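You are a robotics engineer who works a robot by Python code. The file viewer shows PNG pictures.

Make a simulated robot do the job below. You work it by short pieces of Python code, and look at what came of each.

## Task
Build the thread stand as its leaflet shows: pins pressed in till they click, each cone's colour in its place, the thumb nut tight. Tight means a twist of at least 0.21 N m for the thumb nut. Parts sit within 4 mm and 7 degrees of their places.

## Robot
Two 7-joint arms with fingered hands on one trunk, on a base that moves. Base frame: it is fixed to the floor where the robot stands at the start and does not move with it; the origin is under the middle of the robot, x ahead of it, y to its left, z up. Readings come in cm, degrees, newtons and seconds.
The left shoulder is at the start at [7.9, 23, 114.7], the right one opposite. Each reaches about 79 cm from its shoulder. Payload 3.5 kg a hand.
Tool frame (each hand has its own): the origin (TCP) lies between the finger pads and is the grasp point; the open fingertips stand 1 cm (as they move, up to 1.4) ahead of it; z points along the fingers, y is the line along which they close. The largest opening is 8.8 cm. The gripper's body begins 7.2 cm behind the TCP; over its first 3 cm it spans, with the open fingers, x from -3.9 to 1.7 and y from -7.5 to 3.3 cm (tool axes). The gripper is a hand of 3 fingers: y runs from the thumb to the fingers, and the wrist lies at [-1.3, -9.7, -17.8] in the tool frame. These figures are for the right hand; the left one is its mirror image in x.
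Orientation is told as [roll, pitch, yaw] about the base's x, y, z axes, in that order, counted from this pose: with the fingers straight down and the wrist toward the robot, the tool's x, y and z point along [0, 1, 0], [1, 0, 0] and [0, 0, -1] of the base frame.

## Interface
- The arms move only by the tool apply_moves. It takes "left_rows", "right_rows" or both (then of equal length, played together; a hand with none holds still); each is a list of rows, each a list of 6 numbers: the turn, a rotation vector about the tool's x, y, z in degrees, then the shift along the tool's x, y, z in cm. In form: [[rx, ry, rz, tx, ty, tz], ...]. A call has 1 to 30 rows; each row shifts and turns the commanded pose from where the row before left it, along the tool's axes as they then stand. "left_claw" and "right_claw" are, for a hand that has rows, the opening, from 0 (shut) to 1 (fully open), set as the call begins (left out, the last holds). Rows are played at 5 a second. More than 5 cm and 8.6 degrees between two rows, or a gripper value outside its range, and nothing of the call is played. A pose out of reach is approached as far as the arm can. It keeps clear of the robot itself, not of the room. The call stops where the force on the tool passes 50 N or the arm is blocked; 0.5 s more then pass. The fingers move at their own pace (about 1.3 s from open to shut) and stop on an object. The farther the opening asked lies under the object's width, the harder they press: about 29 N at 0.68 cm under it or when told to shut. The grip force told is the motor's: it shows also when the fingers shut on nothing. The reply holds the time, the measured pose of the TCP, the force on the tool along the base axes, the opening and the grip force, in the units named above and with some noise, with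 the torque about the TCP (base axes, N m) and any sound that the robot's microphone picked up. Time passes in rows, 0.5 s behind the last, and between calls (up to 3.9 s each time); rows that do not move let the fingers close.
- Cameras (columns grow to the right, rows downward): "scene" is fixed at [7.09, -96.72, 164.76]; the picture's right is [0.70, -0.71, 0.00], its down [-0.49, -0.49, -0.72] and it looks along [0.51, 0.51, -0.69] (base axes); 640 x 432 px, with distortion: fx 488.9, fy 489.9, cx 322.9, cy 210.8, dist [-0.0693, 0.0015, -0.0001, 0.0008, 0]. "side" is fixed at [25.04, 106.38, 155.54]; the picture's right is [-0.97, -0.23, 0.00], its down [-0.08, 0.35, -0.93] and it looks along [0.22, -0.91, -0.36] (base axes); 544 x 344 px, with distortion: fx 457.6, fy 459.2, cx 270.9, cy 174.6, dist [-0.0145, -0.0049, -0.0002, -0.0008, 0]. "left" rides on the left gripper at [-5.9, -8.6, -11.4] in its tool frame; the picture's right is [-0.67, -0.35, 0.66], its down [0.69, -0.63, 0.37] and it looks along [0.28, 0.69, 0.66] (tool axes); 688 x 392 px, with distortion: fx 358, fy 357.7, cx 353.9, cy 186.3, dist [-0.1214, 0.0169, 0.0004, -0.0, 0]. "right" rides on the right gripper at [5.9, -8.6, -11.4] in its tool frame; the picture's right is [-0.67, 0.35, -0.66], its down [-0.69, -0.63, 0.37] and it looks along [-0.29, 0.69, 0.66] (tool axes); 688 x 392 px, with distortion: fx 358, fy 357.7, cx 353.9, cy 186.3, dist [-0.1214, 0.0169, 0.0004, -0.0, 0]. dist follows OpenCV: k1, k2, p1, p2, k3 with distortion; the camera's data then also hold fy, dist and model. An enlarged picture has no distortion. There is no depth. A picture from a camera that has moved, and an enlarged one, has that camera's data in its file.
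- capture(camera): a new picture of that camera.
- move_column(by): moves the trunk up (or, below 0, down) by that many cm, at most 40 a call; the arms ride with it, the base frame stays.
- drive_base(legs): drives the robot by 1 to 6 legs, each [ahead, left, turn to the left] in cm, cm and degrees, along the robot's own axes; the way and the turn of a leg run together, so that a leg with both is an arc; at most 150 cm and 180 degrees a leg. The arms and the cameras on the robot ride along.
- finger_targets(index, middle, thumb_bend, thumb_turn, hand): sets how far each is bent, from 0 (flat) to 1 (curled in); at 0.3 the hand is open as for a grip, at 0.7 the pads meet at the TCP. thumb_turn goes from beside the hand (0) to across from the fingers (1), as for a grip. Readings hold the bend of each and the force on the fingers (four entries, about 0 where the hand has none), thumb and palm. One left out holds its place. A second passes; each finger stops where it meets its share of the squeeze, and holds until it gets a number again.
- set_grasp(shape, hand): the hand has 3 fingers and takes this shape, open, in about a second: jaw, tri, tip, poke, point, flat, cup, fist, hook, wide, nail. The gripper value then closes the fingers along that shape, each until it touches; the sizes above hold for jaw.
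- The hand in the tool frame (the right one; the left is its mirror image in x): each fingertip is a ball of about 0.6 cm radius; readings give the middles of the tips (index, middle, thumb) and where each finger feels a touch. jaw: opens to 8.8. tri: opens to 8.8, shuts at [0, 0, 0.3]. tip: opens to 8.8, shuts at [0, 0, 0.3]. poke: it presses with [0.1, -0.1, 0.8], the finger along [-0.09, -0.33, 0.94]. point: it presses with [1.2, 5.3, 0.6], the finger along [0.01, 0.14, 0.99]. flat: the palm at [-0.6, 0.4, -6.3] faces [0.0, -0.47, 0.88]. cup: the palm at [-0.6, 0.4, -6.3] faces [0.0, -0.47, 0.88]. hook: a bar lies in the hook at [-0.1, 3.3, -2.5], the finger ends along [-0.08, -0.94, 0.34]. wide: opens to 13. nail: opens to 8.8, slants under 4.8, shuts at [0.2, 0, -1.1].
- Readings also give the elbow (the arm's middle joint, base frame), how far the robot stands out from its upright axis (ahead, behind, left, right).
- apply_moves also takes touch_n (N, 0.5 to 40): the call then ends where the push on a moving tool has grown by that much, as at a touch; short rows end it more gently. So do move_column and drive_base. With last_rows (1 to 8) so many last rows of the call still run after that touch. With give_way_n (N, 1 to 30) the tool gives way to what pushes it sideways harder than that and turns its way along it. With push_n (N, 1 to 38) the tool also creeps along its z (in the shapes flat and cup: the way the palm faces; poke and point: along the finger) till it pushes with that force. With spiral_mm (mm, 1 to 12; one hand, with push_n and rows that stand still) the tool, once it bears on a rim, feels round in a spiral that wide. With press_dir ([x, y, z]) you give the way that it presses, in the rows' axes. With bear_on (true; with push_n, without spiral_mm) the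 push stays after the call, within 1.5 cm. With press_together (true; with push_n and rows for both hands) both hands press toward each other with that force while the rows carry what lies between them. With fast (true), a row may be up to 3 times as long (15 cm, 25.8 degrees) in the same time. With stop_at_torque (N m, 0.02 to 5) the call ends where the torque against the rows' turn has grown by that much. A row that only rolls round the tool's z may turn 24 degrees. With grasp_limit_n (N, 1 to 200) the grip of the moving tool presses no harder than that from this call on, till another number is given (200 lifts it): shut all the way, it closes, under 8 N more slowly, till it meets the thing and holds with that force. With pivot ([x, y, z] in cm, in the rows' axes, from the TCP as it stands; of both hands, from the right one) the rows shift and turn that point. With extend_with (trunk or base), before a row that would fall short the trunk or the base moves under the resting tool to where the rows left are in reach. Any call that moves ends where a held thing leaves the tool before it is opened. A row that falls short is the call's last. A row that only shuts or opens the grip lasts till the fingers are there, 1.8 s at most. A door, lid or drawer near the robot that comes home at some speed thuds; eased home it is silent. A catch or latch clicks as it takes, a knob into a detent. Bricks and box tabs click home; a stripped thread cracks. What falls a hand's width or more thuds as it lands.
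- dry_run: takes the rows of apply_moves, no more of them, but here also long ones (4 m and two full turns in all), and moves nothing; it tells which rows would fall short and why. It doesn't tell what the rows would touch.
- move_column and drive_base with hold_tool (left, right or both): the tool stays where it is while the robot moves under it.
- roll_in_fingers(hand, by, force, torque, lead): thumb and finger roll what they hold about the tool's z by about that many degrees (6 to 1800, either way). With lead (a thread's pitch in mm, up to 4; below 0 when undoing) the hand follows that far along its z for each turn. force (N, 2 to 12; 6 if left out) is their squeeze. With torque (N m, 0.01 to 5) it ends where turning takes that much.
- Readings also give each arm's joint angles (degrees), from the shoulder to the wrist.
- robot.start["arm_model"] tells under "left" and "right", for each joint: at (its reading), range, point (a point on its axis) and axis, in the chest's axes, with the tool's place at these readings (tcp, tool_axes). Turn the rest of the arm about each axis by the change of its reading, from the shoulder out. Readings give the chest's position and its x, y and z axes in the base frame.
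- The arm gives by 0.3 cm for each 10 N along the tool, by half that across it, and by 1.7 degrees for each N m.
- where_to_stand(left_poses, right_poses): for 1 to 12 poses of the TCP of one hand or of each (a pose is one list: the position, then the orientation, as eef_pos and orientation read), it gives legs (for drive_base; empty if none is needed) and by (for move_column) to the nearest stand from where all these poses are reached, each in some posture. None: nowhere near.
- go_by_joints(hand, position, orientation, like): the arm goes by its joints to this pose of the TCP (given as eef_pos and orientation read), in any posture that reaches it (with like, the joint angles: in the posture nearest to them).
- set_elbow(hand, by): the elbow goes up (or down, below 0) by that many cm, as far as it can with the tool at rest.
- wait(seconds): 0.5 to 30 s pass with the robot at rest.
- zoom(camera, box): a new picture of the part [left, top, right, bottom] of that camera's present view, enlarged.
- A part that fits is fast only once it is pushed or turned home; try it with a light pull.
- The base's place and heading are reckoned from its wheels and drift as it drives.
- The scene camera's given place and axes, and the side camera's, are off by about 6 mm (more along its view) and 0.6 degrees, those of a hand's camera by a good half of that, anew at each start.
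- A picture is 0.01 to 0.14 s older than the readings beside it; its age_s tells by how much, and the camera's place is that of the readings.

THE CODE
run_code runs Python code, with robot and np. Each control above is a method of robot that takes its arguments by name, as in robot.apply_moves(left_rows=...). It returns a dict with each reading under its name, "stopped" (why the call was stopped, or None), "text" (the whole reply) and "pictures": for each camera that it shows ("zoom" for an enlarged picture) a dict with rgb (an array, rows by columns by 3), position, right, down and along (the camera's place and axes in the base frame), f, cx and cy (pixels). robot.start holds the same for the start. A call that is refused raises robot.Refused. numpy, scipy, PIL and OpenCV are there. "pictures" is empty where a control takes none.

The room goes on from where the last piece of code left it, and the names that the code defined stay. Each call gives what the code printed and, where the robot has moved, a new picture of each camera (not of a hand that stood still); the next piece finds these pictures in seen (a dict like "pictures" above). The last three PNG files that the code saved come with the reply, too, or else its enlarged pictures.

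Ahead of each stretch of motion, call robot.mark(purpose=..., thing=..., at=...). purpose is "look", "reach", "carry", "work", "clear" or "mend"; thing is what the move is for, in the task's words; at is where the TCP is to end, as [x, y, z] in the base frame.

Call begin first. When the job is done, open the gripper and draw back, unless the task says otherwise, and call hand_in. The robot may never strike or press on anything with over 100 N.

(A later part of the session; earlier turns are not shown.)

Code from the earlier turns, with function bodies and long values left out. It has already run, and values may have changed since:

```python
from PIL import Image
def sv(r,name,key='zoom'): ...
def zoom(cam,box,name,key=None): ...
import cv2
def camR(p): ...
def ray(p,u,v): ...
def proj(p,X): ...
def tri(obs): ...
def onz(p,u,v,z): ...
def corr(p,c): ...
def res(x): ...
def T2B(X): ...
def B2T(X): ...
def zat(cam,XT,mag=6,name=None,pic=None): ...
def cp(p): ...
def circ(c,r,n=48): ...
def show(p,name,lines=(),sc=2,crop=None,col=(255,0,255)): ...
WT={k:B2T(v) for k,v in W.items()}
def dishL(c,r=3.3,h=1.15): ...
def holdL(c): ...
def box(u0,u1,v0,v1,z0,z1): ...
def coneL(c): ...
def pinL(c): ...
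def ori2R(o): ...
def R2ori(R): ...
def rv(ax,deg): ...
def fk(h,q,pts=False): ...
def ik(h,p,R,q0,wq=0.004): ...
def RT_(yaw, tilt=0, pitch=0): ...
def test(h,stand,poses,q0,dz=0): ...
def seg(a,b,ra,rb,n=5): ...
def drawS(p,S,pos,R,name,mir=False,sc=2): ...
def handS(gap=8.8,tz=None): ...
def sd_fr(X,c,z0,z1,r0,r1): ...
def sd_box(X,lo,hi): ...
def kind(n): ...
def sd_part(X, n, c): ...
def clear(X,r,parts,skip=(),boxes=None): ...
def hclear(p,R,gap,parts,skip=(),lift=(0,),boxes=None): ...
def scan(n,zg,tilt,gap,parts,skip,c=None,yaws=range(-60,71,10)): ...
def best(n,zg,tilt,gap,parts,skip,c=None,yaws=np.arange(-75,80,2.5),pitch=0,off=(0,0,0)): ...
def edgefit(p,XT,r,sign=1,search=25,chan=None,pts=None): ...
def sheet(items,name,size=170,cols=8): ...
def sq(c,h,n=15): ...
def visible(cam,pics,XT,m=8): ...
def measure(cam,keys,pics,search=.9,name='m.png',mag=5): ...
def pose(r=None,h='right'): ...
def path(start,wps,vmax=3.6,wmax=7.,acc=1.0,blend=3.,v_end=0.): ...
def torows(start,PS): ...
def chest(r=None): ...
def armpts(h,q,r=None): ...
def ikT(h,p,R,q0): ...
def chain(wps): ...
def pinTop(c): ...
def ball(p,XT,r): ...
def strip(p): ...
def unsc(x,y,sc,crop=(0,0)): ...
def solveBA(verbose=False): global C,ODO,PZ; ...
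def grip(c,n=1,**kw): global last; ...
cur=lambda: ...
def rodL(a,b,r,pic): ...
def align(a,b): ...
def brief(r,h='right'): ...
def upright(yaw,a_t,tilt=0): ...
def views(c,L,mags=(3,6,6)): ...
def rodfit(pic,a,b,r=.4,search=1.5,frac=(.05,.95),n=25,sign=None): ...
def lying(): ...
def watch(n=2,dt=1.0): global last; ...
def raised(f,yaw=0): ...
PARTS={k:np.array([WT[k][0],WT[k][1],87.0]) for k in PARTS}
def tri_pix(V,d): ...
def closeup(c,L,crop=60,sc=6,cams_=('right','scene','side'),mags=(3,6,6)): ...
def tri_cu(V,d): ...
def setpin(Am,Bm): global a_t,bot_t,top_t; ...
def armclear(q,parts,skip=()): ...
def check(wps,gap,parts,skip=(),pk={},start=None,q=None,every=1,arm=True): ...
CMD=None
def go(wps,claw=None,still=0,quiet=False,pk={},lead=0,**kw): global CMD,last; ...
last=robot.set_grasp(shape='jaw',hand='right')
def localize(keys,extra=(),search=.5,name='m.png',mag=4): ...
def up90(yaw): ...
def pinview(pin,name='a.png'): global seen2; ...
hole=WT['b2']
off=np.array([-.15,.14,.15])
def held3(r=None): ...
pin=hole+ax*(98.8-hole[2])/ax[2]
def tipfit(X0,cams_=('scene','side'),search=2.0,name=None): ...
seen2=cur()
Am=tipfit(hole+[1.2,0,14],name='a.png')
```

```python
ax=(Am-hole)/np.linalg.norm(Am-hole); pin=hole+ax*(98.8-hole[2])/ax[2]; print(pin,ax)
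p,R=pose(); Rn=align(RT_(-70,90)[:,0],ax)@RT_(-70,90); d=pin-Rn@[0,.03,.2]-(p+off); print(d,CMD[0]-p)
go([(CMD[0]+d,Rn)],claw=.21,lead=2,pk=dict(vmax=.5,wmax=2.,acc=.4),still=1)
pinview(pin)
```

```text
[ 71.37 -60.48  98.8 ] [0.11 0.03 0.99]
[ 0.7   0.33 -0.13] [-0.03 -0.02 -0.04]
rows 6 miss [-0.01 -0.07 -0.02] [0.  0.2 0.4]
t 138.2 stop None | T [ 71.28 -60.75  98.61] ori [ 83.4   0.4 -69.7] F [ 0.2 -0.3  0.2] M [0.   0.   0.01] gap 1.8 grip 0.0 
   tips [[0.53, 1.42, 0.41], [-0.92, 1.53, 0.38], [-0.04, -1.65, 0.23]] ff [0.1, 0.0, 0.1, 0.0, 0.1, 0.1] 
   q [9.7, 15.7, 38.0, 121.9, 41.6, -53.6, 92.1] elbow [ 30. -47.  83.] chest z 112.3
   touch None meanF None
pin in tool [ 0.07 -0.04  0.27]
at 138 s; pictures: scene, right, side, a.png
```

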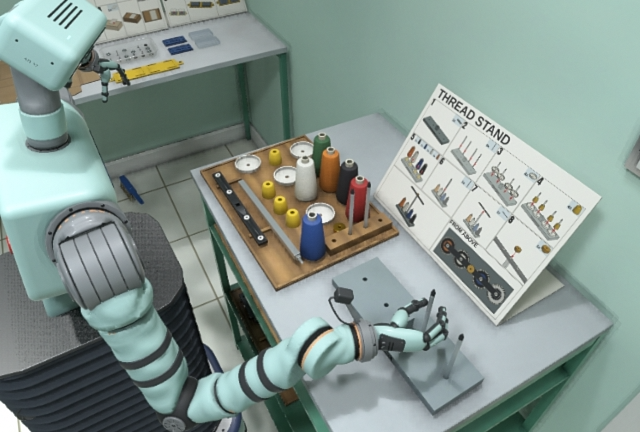

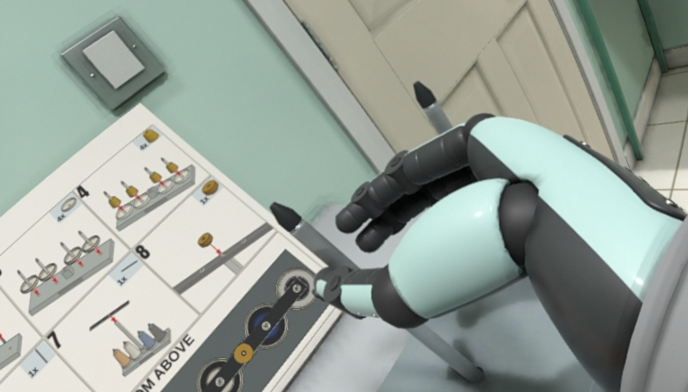

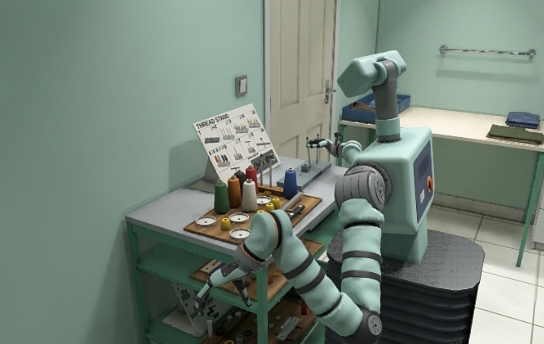

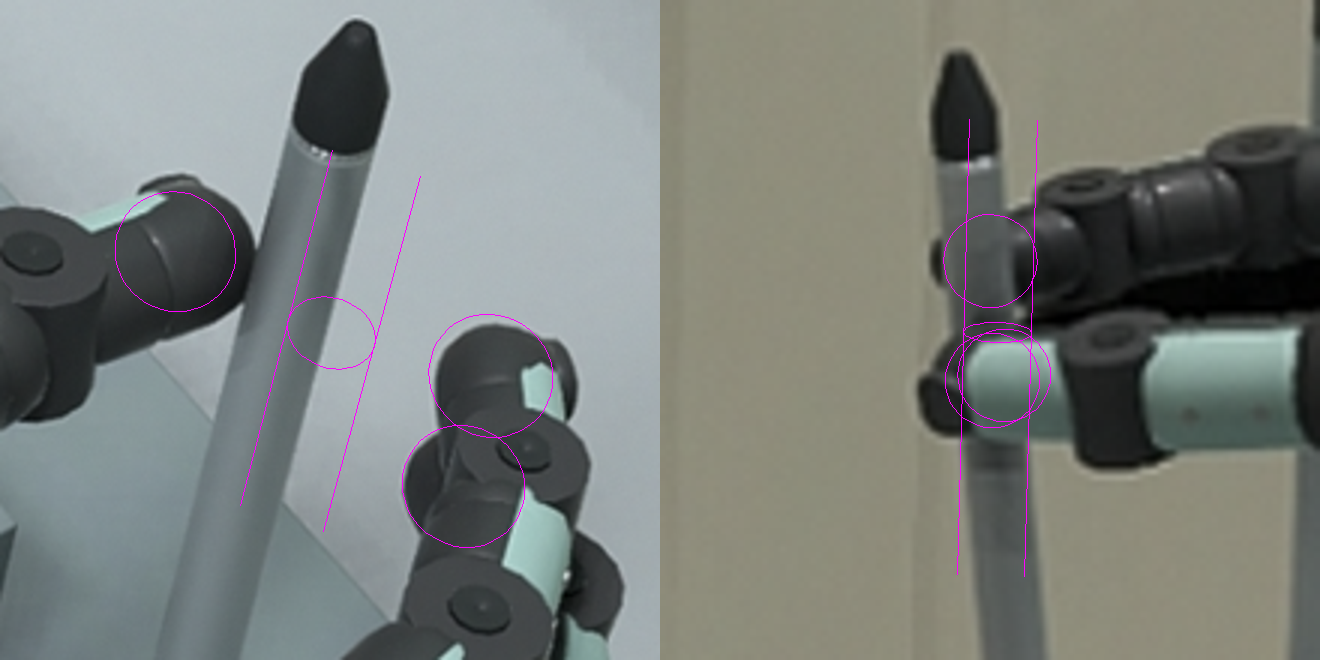

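```python
seen2=cur()
print(last['text'])
p,R=pose(); print(p,R,off,hole,pin,ax)
tp=tipfit(np.array([71.6,-60.4,102.3]),name='b.png')
a=(tp-hole)/np.linalg.norm(tp-hole); print('axis',a,np.degrees(np.arccos(a[2])))
pin=hole+a*(p[2]-hole[2])/a[2]
pinview(pin)
Image.fromarray(np.asarray(seen2['right']['rgb'])).resize((1376,784)).save('c.png')
```

```text
clock: 138.2
left_eef_pos: [53.49, 30.41, 95.09]
left_orientation: [-0.5, -0.1, 24.8]
left_force: [0.1, -0.2, -0.4]
left_moment: [0.0, -0.03, 0.01]
left_finger_gap: 8.78
left_finger_force: 0.1
left_shape: jaw
left_bend: [0.3, 0.3, 0.3, 0.97]
left_finger forces: [0.0, 0.0, 0.1, 0.0, 0.1, 0.1]
left_fingertips: [[-0.5, 4.94, 0.24], [0.88, 4.99, 0.29], [-0.01, -4.86, 0.12]]
left_joint angles: [-11.9, 38.1, 67.3, 132.4, 100.4, -136.0, 67.7]
left_elbow: [25.34, 25.44, 91.33]
right_eef_pos: [53.2, -77.08, 98.61]
right_orientation: [83.4, 0.4, -84.6]
right_force: [0.1, -0.3, 0.2]
right_moment: [0.0, 0.0, 0.01]
right_finger_gap: 1.8
right_finger_force: 0.0
right_shape: jaw
right_bend: [0.62, 0.61, 0.61, 1.0]
right_finger forces: [0.1, 0.0, 0.1, 0.0, 0.1, 0.1]
right_fingertips: [[0.53, 1.42, 0.41], [-0.92, 1.53, 0.38], [-0.04, -1.65, 0.23]]
right_joint angles: [9.7, 15.7, 38.0, 121.9, 41.6, -53.6, 92.1]
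right_elbow: [16.75, -53.38, 82.96]
right joints allow a turn about the tool's z of: [60.0, -320.0]
trunk travel left (down, up): [-20.2, 25.3]
robot x, y, heading: [17.04, -18.21, -14.2]
stands out: [51.9, 26.0, 61.9, 53.5]
chest position: [18.7, -18.95, 112.3]
chest axes: [[0.9544, -0.2453, -0.1699], [0.2489, 0.9685, -0.0003], [0.1646, -0.042, 0.9855]]
[ 71.28 -60.75  98.61] [[ 0.11  0.35  0.93]
 [ 0.03 -0.94  0.35]
 [ 0.99 -0.01 -0.11]] [-0.15  0.14  0.15] [ 70.26 -60.82  88.41] [ 71.37 -60.48  98.8 ] [0.11 0.03 0.99]
  tip [ 71.57 -59.76 102.33] [0.01 0.01]
axis [0.09 0.08 0.99] 6.9085218021742385
pin in tool [-0.12 -0.5   0.3 ]
at 138 s; pictures: b.png, a.png, c.png
```

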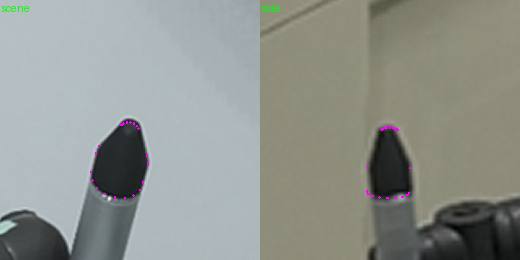

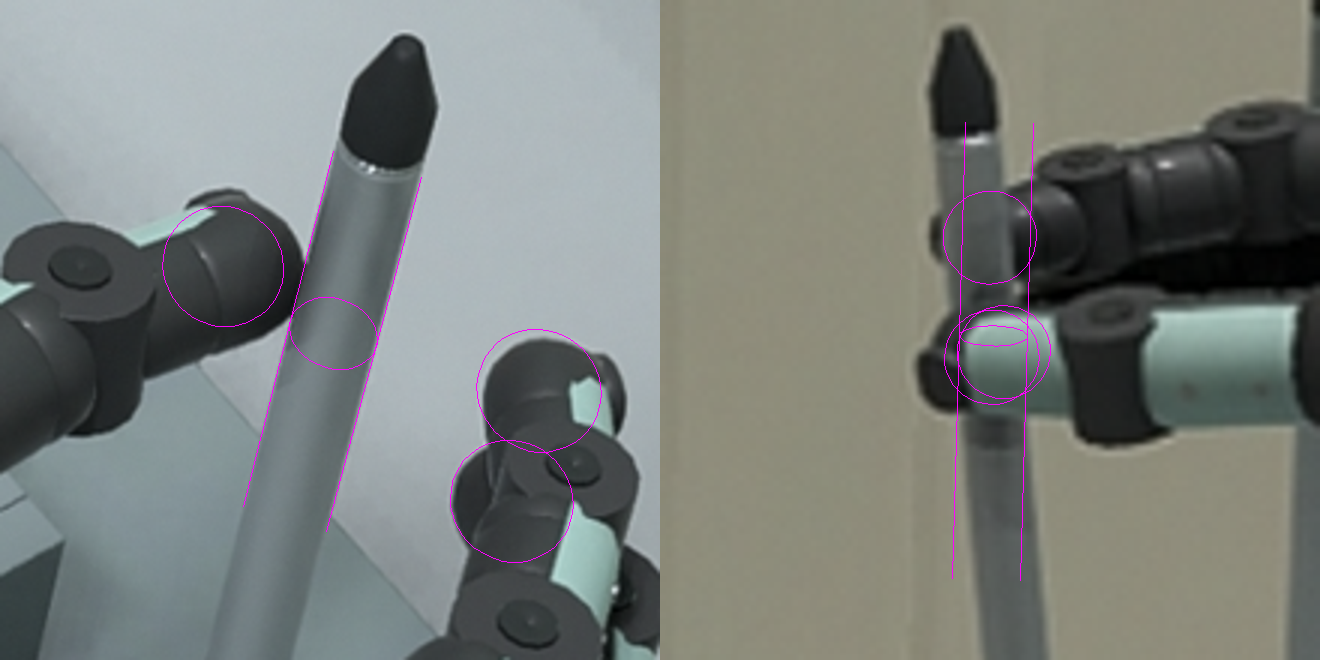

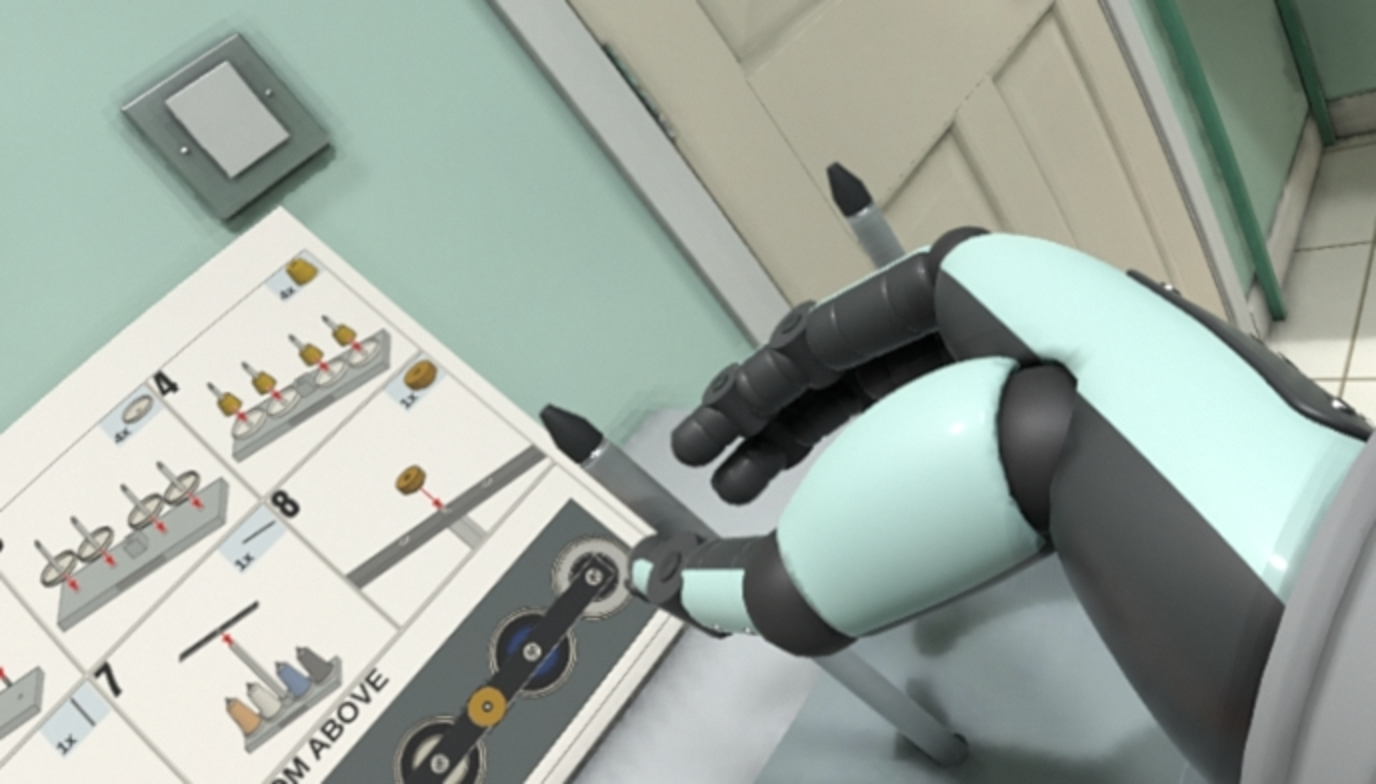

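```python
p,R=CMD
tgt=p+R@np.array([0,-.45,.13])
robot.mark(purpose='mend',thing='pin in the third hole',at=list(T2B(tgt)))
go([(tgt,R)],quiet=True)
grip(0,n=4,grasp_limit_n=4)
print(last['right_finger forces'],last['right_fingertips'],last.get('right_touch'),last['right_finger_gap'])
seen2=cur()
tp=tipfit(np.array([71.6,-59.9,102.3]))
p,R=pose(); a=(tp-hole)/np.linalg.norm(tp-hole); pin=hole+a*(p[2]-hole[2])/a[2]; print(a)
pinview(pin)
```

```text
rows 1 miss [ 0.01  0.06 -0.07] [0.  0.2 0.3]
t 140.1 stop None | T [ 71.28 -60.17  98.57] ori [ 83.4   0.4 -69.7] F [1.  0.1 0. ] M [ 0.03  0.02 -0.04] gap 0.37 grip 4.1 
   tips [[0.51, 0.6, 0.29], [-0.94, 0.7, 0.27], [0.06, -1.05, 0.27]] ff [3.1, 1.5, 0.0, 0.1, 4.6, 0.0] 
   q [9.8, 15.0, 37.7, 122.6, 40.9, -53.9, 92.2] elbow [ 30. -47.  83.] chest z 112.3
   touch [[0.37, 0.25, 0.16], [-0.95, 0.31, 0.14], [-0.03, -0.57, 0.22]] meanF [-0.21  0.19  0.16]
[3.1, 1.5, 0.0, 0.1, 4.6, 0.0] [[0.51, 0.6, 0.29], [-0.94, 0.7, 0.27], [0.06, -1.05, 0.27]] [[0.37, 0.25, 0.16], [-0.95, 0.31, 0.14], [-0.03, -0.57, 0.22]] 0.37
  tip [ 71.52 -59.72 102.33] [0.02 0.02]
[0.09 0.08 0.99]
pin in tool [-0.14  0.01  0.07]
at 140 s; pictures: scene, right, side, a.png
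```

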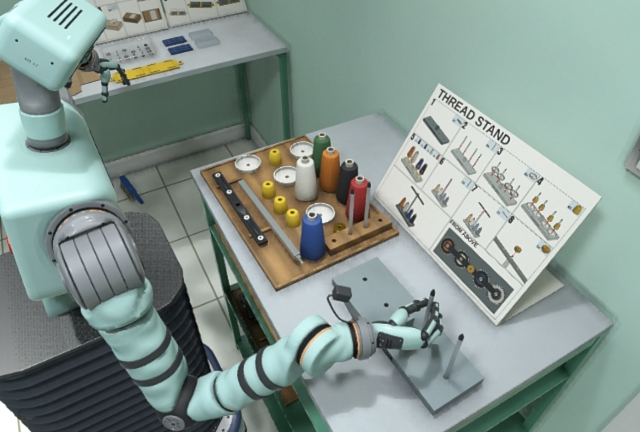

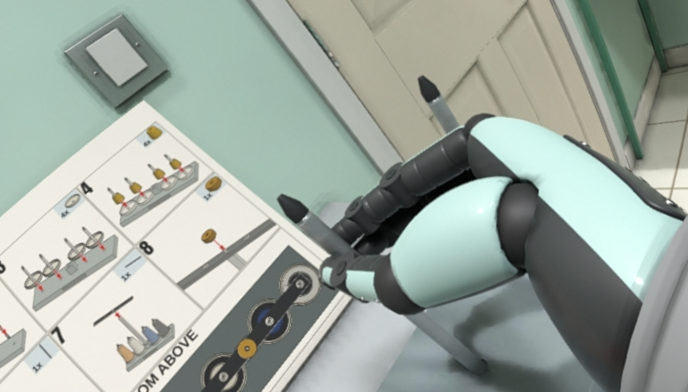

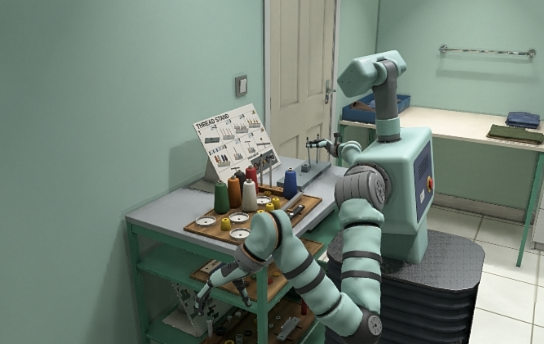

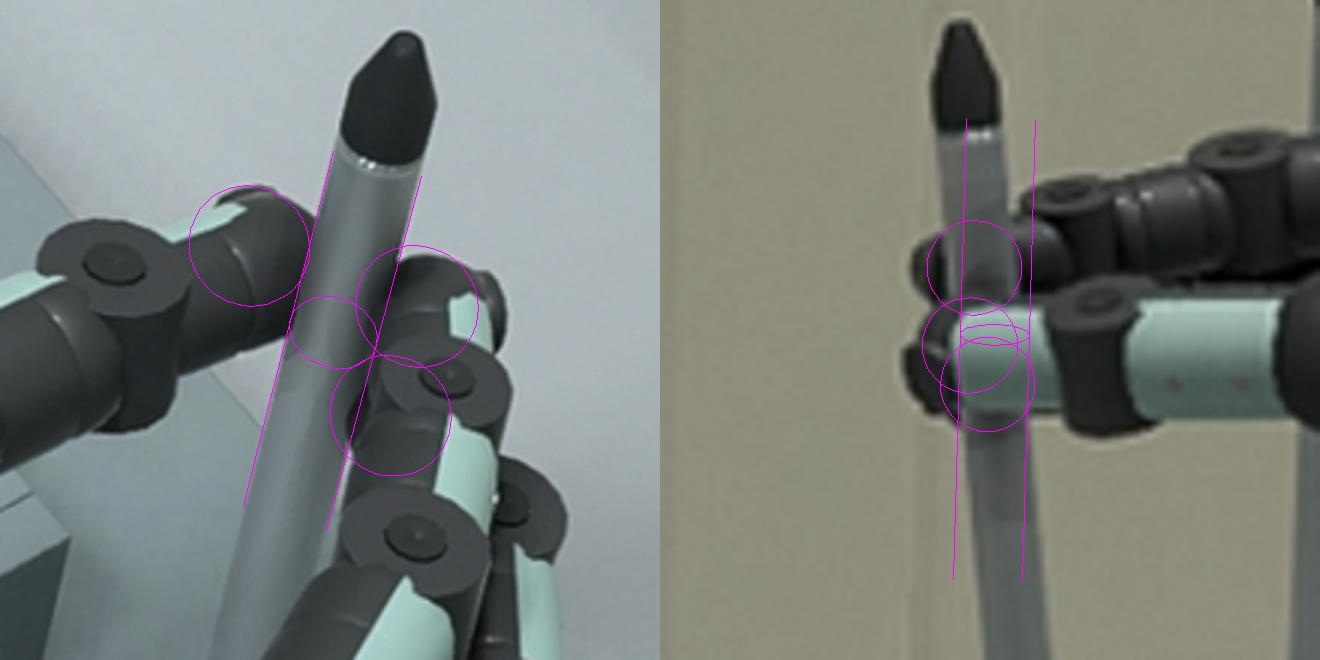

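```python
for f in (8,12):
    grip(0,n=1,grasp_limit_n=f)
    if not (last['right_finger forces'][4]>4 and last['right_finger forces'][0]>2): print('lost'); break
else:
    p,R=CMD
    A=align(a,[0,0,1]); h_=hole-off   # foot in reported coordinates
    foot=p+ (hole-pin) + (pin-pose()[0]-off)
    tgt=foot+A@(p-foot); print(foot,tgt)
    robot.mark(purpose='work',thing='pin in the third hole',at=list(T2B(tgt-[0,0,.7])))
    go([(tgt,A@R)],pk=dict(vmax=.7,acc=.5),still=1)
    seen2=cur(); tp=tipfit(np.array([70.26,-60.82,102.4]),name='a.png')
```

```text
t 140.6 stop None | T [ 71.28 -60.18  98.55] ori [ 83.4   0.4 -69.7] F [-0.2  0.3 -0.4] M [ 0.01 -0.01  0.05] gap 0.21 grip 7.9 
   tips [[0.6, 0.46, 0.38], [-0.94, 0.7, 0.27], [0.04, -1.0, 0.24]] ff [5.6, 2.4, 0.0, 0.1, 8.4, 0.1] 
   q [9.8, 15.0, 37.7, 122.6, 41.0, -53.9, 92.2] elbow [ 30. -47.  83.] chest z 112.29
   touch [[0.58, 0.2, 0.25], [-0.86, 0.34, 0.21], [0.02, -0.64, 0.16]] meanF [ 0.25 -0.18  0.22]
t 141.2 stop None | T [ 71.28 -60.17  98.55] ori [ 83.4   0.4 -69.7] F [ 0.4  0.  -0.6] M [0.01 0.02 0.  ] gap 0.11 grip 12.2 
   tips [[0.6, 0.46, 0.38], [-1.01, 0.6, 0.37], [0.01, -0.9, 0.17]] ff [8.0, 3.4, 0.0, 0.0, 12.0, 0.0] 
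   q [9.8, 15.0, 37.7, 122.5, 40.9, -53.9, 92.2] elbow [ 30. -47.  83.] chest z 112.29
   touch [[0.66, 0.17, 0.1], [-0.94, 0.26, 0.2], [0.0, -0.46, 0.21]] meanF [0.02 0.17 0.24]
[ 70.39 -61.01  88.3 ] [ 70.33 -61.03  98.66]
rows 4 miss [-0.11 -0.16  0.03] [-0.2  0.1 -0.2]
t 142.2 stop None | T [ 70.22 -61.19  98.69] ori [ 89.8   2.6 -69.9] F [-0.3  0.4  0.6] M [ 0.02  0.03 -0.02] gap 0.18 grip 12.2 
   tips [[0.59, 0.4, 0.33], [-0.84, 0.58, 0.28], [0.01, -0.9, 0.17]] ff [7.2, 3.3, 0.0, 0.0, 10.6, 0.0] 
   q [7.9, 13.7, 39.2, 121.6, 44.0, -47.1, 91.1] elbow [ 29. -46.  83.] chest z 112.3
   touch [[0.56, 0.18, 0.11], [-0.87, 0.15, 0.07], [-0.07, -0.51, 0.06]] meanF None
  tip [ 70.02 -60.98 102.49] [0.02 0.02]
at 142 s; pictures: scene, right, side, a.png
```

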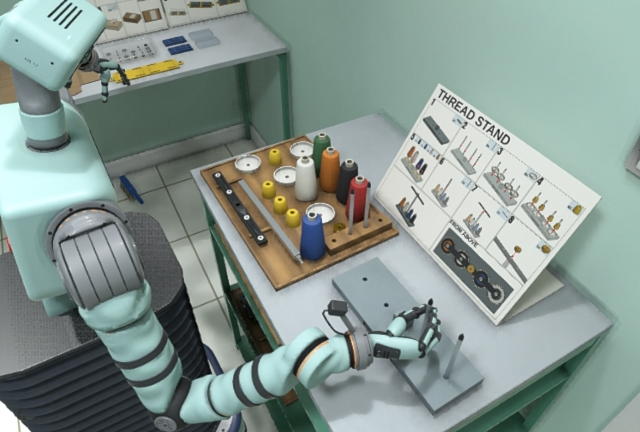

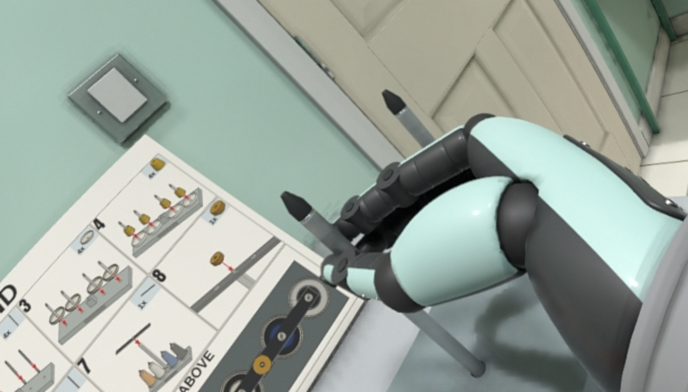

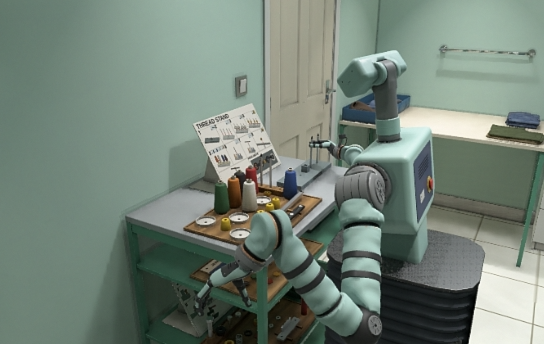

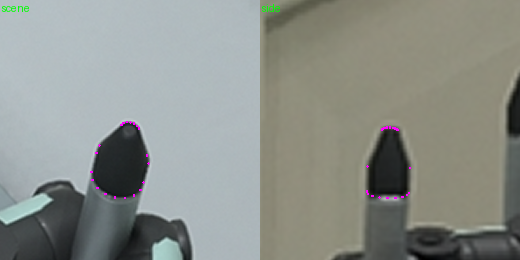

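```python
p,R=CMD; p0=p.copy()
go([(p+[.14,.08,-1.25],R)],pk=dict(vmax=.3,acc=.3),still=1,touch_n=17)
print([l for l in last['text'].split('\n') if 'heard' in l or 'sound' in l or 'stop' in l])
seen2=cur(); tp=tipfit(np.array([70.26,-60.82,102.0]),name='a.png')
```

```text
rows 6 miss [ 0.06 -0.06  0.1 ] [-0.2  0.1 -0.1]
t 143.9 stop None | T [ 70.5  -61.05  97.52] ori [ 89.7   2.6 -69.9] F [1.4 0.1 0.7] M [ 0.02 -0.   -0.02] gap 0.0 grip 12.1 
   tips [[0.62, 0.07, 0.28], [-0.85, 0.12, 0.24], [-0.05, -0.29, 0.07]] ff [1.1, 0.0, 0.0, 0.1, 0.0, 0.0] 
   q [7.3, 12.9, 38.4, 120.1, 43.4, -44.3, 89.0] elbow [ 28. -46.  83.] chest z 112.3
   touch [[0.64, 0.28, -1.44], None, None] meanF None
[]
  tip [ 68.58 -61.62 102.35] [0.01 0.01]
at 144 s; pictures: scene, right, side, a.png
```

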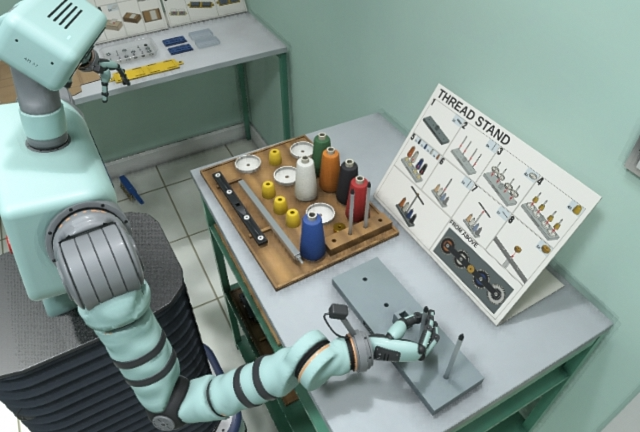

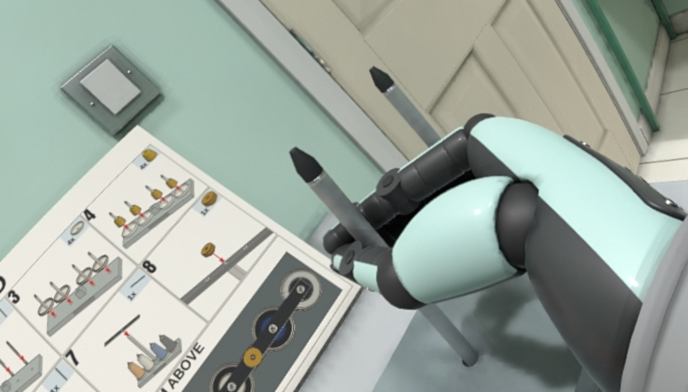

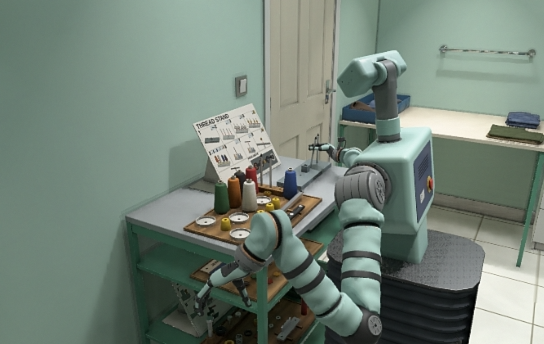

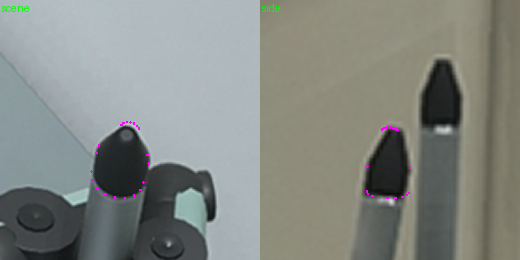

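```python
PARTS['pinB2']=np.array([69.0,-61.4,87.6])
tp1=tipfit(WT['pin1']); tp2=tipfit(WT['pin2'])
p,R=CMD
Rg=RT_(-38,90); offB=np.array([-.1,.14,.15])
G=np.array([tp1[0],tp1[1],98.])-Rg@np.array([0,-.05,.2])-offB
W=[(p-R[:,2]*5+[0,0,.3],R,2.5,2),(np.array([66.5,-47,98.2]),RT_(-52,90),None,5),(G-Rg[:,2]*2.2,Rg)]
check(W,2.6,PARTS,start=CMD)
check([(G,Rg)],2.6,PARTS,skip=('pin1',),start=W[-1][:2])
chain([w[:2] for w in W]+[(G,Rg)])
```

```text
  tip [ 74.1  -32.2  101.87] [0.02 0.02]
  tip [ 78.08 -32.22 101.87] [0.01 0.01]
14 rows: 0.9pinB2 0.8pinB2 1.7pinB2 1.1pinB2 1.3pinB2 3.1pinB2 5.0socke 5.4socke 6.2table 6.0table 4.3blue 3.0pin1 1.9pin1 1.5pin1
   arm (np.float64(1.6), 'table', 13) q end [  8.  10.   8. 127.  44. -44.  85.] elbow [ 29. -43.  82.] err 0.00
3 rows: 2.4blue 1.9pin2 1.4pin2
   arm (np.float64(0.6), 'table', 2) q end [ 11.   7.   7. 125.  42. -45.  84.] elbow [ 31. -41.  82.] err 0.00
every row is in reach
at 144 s; pictures: scene, side, 504_zoom.png, 505_zoom.png, 506_zoom.png
```

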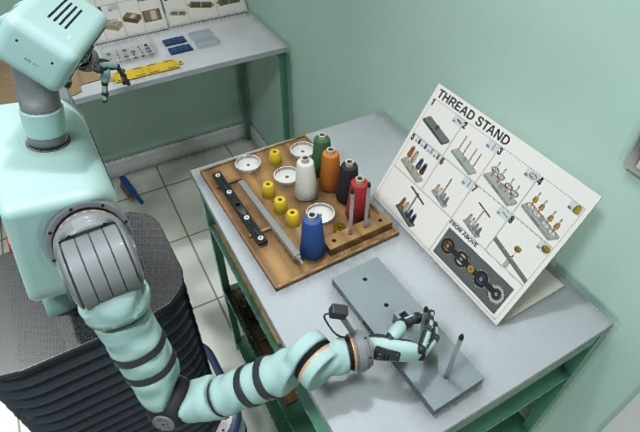

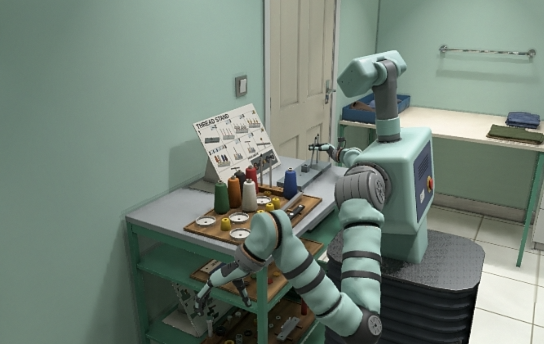

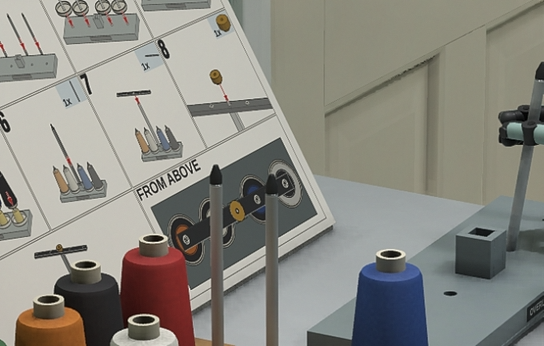

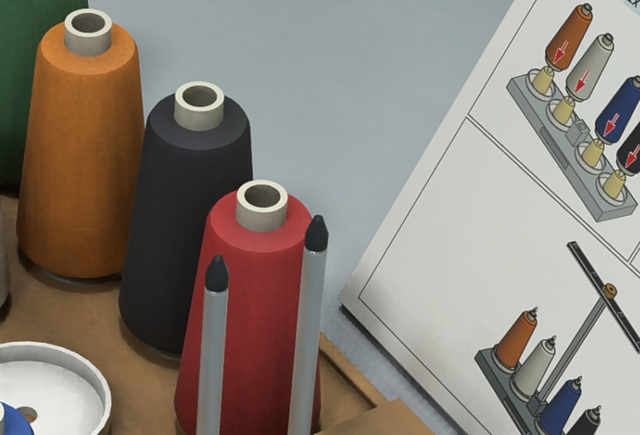

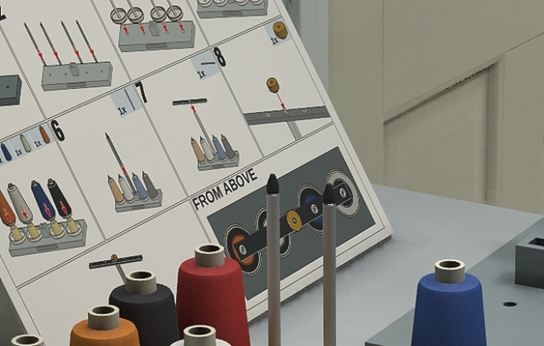

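```python
_chest0=chest; DZ=[0.]
def chest(r=None):
    c,Rc=_chest0(r); return c+[0,0,DZ[0]],Rc
q0=np.array(last['right_joint angles'])
for dz in (0,5,8,12):
    DZ[0]=dz; q=q0.copy(); print('trunk',dz)
    q,e,m=ikT('right',*CMD,q)
    for nm,p_,R_ in [('pin1',[74,-32.5,97.85],RT_(-38,90)),('b1',[70.2,-50.9,98],RT_(-70,90)),('pin2',[78,-32.4,97.4],RT_(-30,90)),('pin2b',[78,-32.4,98],RT_(-38,90)),('b0',[70.2,-43.6,97.5],RT_(-70,90))]:
        q,e,m=ikT('right',np.array(p_),R_,q); a_,el=armclear(q,PARTS); print('  ',nm,np.round(a_[0],1),a_[1],q.round(),el.round(),round(e,2))
DZ[0]=0
scan('pin2',97.5,90,2.4,{k:v for k,v in PARTS.items() if k!='pin1'},('pin2',),yaws=range(-60,0,5))
scan('pin2',98.5,90,2.4,{k:v for k,v in PARTS.items() if k!='pin1'},('pin2',),yaws=range(-60,0,5))
```

```text
trunk 0
   pin1 0.7 table [ 11.   6.   7. 125.  42. -45.  83.] [ 31. -41.  82.] 0.0
   b1 3.5 table [  7.  -2.  27. 131.  24. -45.  91.] [ 28. -37.  82.] 0.0
   pin2 -1.5 table [ 18.  17.   6. 113.  57. -40.  76.] [ 35. -45.  84.] 0.0
   pin2b -1.3 table [ 18.   6.   8. 117.  42. -44.  82.] [ 34. -40.  83.] 0.0
   b0 3.5 table [  5. -13.  16. 134.   8. -41.  91.] [ 27. -31.  82.] 0.0
trunk 5
   pin1 2.7 table [  7.   8.   4. 119.  44. -33.  74.] [ 28. -41.  87.] 0.0
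   b1 4.7 table [  3.  -4.  26. 125.  26. -32.  81.] [ 26. -36.  87.] 0.0
   pin2 1.2 table [ 15.  21.  -1. 107.  59. -26.  68.] [ 33. -48.  89.] 0.0
   pin2b 1.1 table [ 14.   8.   5. 111.  44. -32.  73.] [ 32. -41.  87.] 0.0
   b0 4.6 table [  1. -17.  17. 127.  13. -28.  79.] [ 25. -30.  88.] 0.0
trunk 8
   pin1 3.6 table [  5.  11.   1. 114.  44. -24.  71.] [ 28. -43.  90.] 0.0
   b1 5.3 table [  1.  -5.  25. 120.  28. -25.  76.] [ 25. -36.  90.] 0.0
   pin2 3.4 table [ 14.  30. -10. 102.  52. -12.  75.] [ 33. -51.  94.] 0.0
   pin2b 2.7 table [ 12.  14.  -1. 107.  39. -22.  77.] [ 32. -44.  91.] 0.0
   b0 5.0 table [ -1. -15.  16. 122.  12. -21.  78.] [ 24. -30.  91.] 0.0
trunk 12
   pin1 4.9 table [  4.  16.  -5. 107.  40. -12.  72.] [ 27. -45.  95.] 0.0
   b1 5.8 table [ -1.  -2.  22. 113.  28. -15.  72.] [ 24. -37.  94.] 0.0
   pin2 3.6 table [ 13.   7.   8.  96.  86. -32.  29.] [ 32. -41.  94.] 0.0
   pin2b 3.7 rimN [ 12.  -1.  11. 100.  69. -28.  36.] [ 31. -37.  94.] 0.0
   b0 5.5 table [ -0. -21.  22. 115.  45. -16.  39.] [ 24. -28.  95.] 0.0
pin2 -60:-2.3blue -55:-1.9blue -50:-0.9blue -45:0.1blue -40:1.3blue -35:2.2red -30:2.4red -25:2.5red -20:2.7red -15:2.7red -10:2.5red -5:2.4red
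pin2 -60:-2.0blue -55:-1.7blue -50:-0.8blue -45:0.2blue -40:1.4blue -35:2.4blue -30:2.6red -25:2.7red -20:2.9red -15:2.8red -10:2.6red -5:2.5red
at 144 s; pictures: none, as the robot has not moved
```

```python
p,R=CMD
robot.mark(purpose='clear',thing='pin in the third hole',at=list(T2B(p+[0,0,7])))
grip(.3,n=1)
last=robot.move_column(by=7); brief(last); CMD=pose()
p,R=CMD
Rg=RT_(-38,90)
G=np.array([74.07,-32.25,98.2])-Rg@np.array([0,-.05,.2])-offB
W=[(np.array([67.8,-54,104.8]),RT_(-60,90),None,4),(np.array([68.5,-42,99.5]),RT_(-44,90),None,4),(G-Rg[:,2]*1.8,Rg)]
check(W,2.6,PARTS,start=CMD)
chain([w[:2] for w in W]+[(G,Rg)])
```

```text
t 145.6 stop None | T [ 70.47 -61.05  97.5 ] ori [ 89.7   2.6 -69.9] F [0.4 0.  0.6] M [-0.03 -0.01  0.02] gap 2.75 grip 0.1 
   tips [[0.57, 1.92, 0.27], [-0.9, 1.94, 0.36], [-0.03, -2.01, 0.27]] ff [0.0, 0.0, 0.0, 0.0, 0.0, 0.1] 
   q [7.2, 12.8, 38.4, 120.2, 43.5, -44.3, 89.0] elbow [ 28. -46.  83.] chest z 112.3
   touch None meanF [0.45 0.06 0.25]
t 147.0 stop None | T [ 70.47 -60.88 104.34] ori [ 90.1   2.9 -69.9] F [-0.7 -0.6  0.5] M [-0.01  0.01  0.02] gap 2.77 grip 0.0 
   tips [[0.57, 1.92, 0.27], [-0.9, 1.94, 0.36], [-0.03, -2.01, 0.27]] ff [0.0, 0.0, 0.0, 0.0, 0.0, 0.0] 
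   q [6.8, 12.0, 36.3, 115.4, 41.8, -42.5, 86.6] elbow [ 28. -45.  90.] chest z 119.67
   touch None meanF None
12 rows: 1.3pinB2 0.2pinB2 0.2pinB2 2.4pinB2 5.2pinB2 7.9pinB2 8.3socke 6.2blue 4.3blue 2.8pin1 1.6pin1 1.3pin1
   arm (np.float64(4.1), 'table', 11) q end [  3.  12.   2. 111.  49. -25.  69.] elbow [ 27. -44.  90.] err 0.00
every row is in reach
at 147 s; pictures: scene, right, left, side
```

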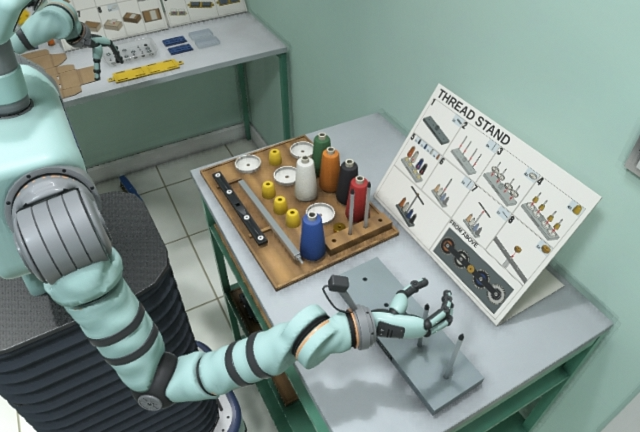

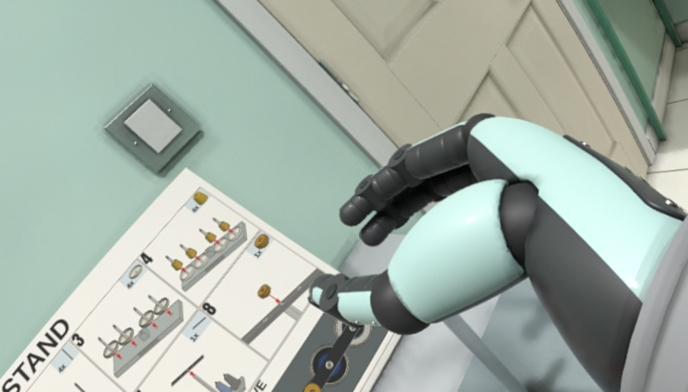

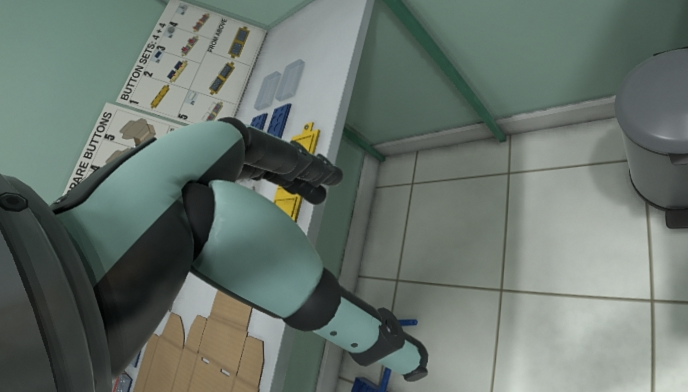

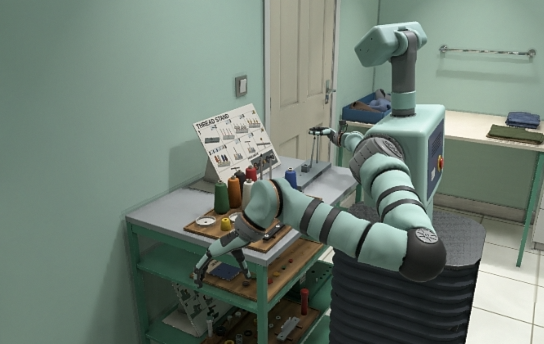

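```python
W=[(np.array([68.8,-58,106.2]),RT_(-65,90),None,3),(np.array([68.3,-42,99.8]),RT_(-44,90),None,5),(G-Rg[:,2]*1.8,Rg)]
check(W,2.6,PARTS,start=CMD,arm=False)
robot.mark(purpose='reach',thing='third pin',at=list(T2B(G)))
go(W,still=1)
seen2=cur()
o=localize(['blue','red','b0','nut','white','orange','black'],name='b.png')
```

```text
12 rows: 1.5pinB2 1.2pinB2 1.2pinB2 1.8pinB2 4.7pinB2 7.5pinB2 8.5socke 6.4blue 4.3blue 2.9pin1 1.7pin1 1.3pin1
rows 13 miss [ 0.11 -0.36 -0.08] [-0.1  0.1 -0.1]
t 150.4 stop None | T [ 73.08 -34.35  97.97] ori [ 89.9   0.  -38.1] F [-0.4 -0.5  0. ] M [0.   0.02 0.02] gap 2.77 grip 0.2 
   tips [[0.57, 1.92, 0.27], [-0.9, 1.94, 0.36], [-0.03, -2.01, 0.27]] ff [0.1, 0.0, 0.1, 0.0, 0.0, 0.0] 
   q [3.0, 12.7, 1.5, 112.3, 47.3, -25.6, 70.9] elbow [ 27. -44.  90.] chest z 119.68
   touch None meanF None
red off cm [0.09 0.09]; b0 off cm [0.16 0.13]; orange off cm [0.   0.16]; black off cm [0.04 0.11]; 
true-reported [ 0.11  0.03  0.11 -0.1   0.02 -0.08] sd [0.03 0.03 0.03] res 0.5
at 150 s; pictures: scene, right, side, b.png
```

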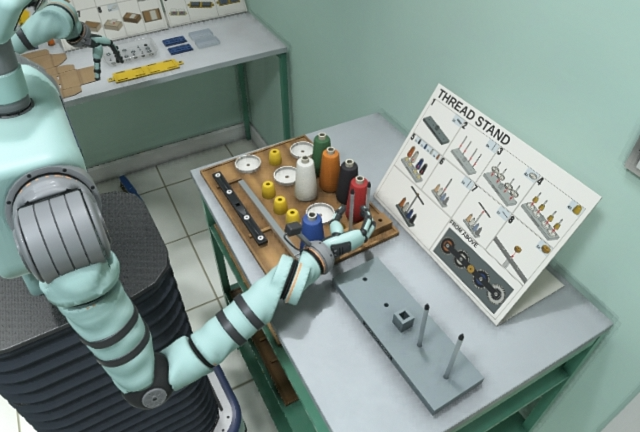

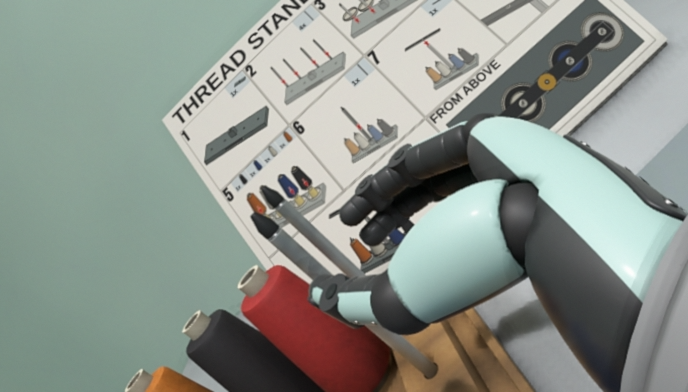

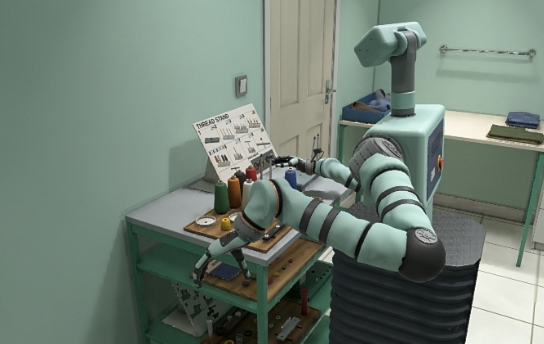

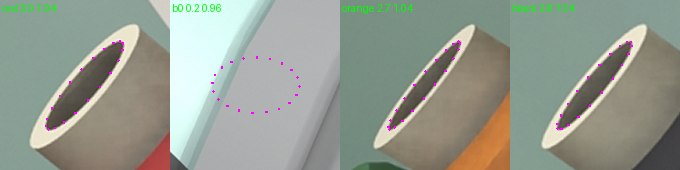

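```python
o=localize(['red','orange','black'],name='b.png')
off=o.copy()
tp1=tipfit(np.array([74.08,-32.25,101.9]))
pin=np.array([tp1[0]-.01,tp1[1]-.01,98.1])
pinview(pin)
p,R=pose()
z=zat('right',pin+[0,0,1.5],3,pic=seen2)
o_,N,bs=rodfit(z,pin+[0,0,.5],pin+[0,0,2.6],search=.8); print('plane offset',bs,(pin-o_)@N,N,R.T@N)
show(z,'c.png',rodL(pin-[0,0,3],pin+[0,0,2.6],.4,z)+[circ(tp1,.14)])
```

```text
red off cm [0.09 0.09]; orange off cm [0.   0.16]; black off cm [0.04 0.11]; 
true-reported [ 0.16  0.07  0.08 -0.03 -0.   -0.06] sd [0.11 0.06 0.05] res 0.4
  tip [ 74.1  -32.2  101.87] [0.02 0.02]
pin in tool [ 0.06 -0.61  2.15]
plane offset (np.float64(0.040000000000000674), np.float64(0.010000000000000633)) -0.04992460970442468 [ 0.35 -0.94  0.02] [ 0.02  0.85 -0.52]
at 150 s; pictures: b.png, a.png, c.png
```

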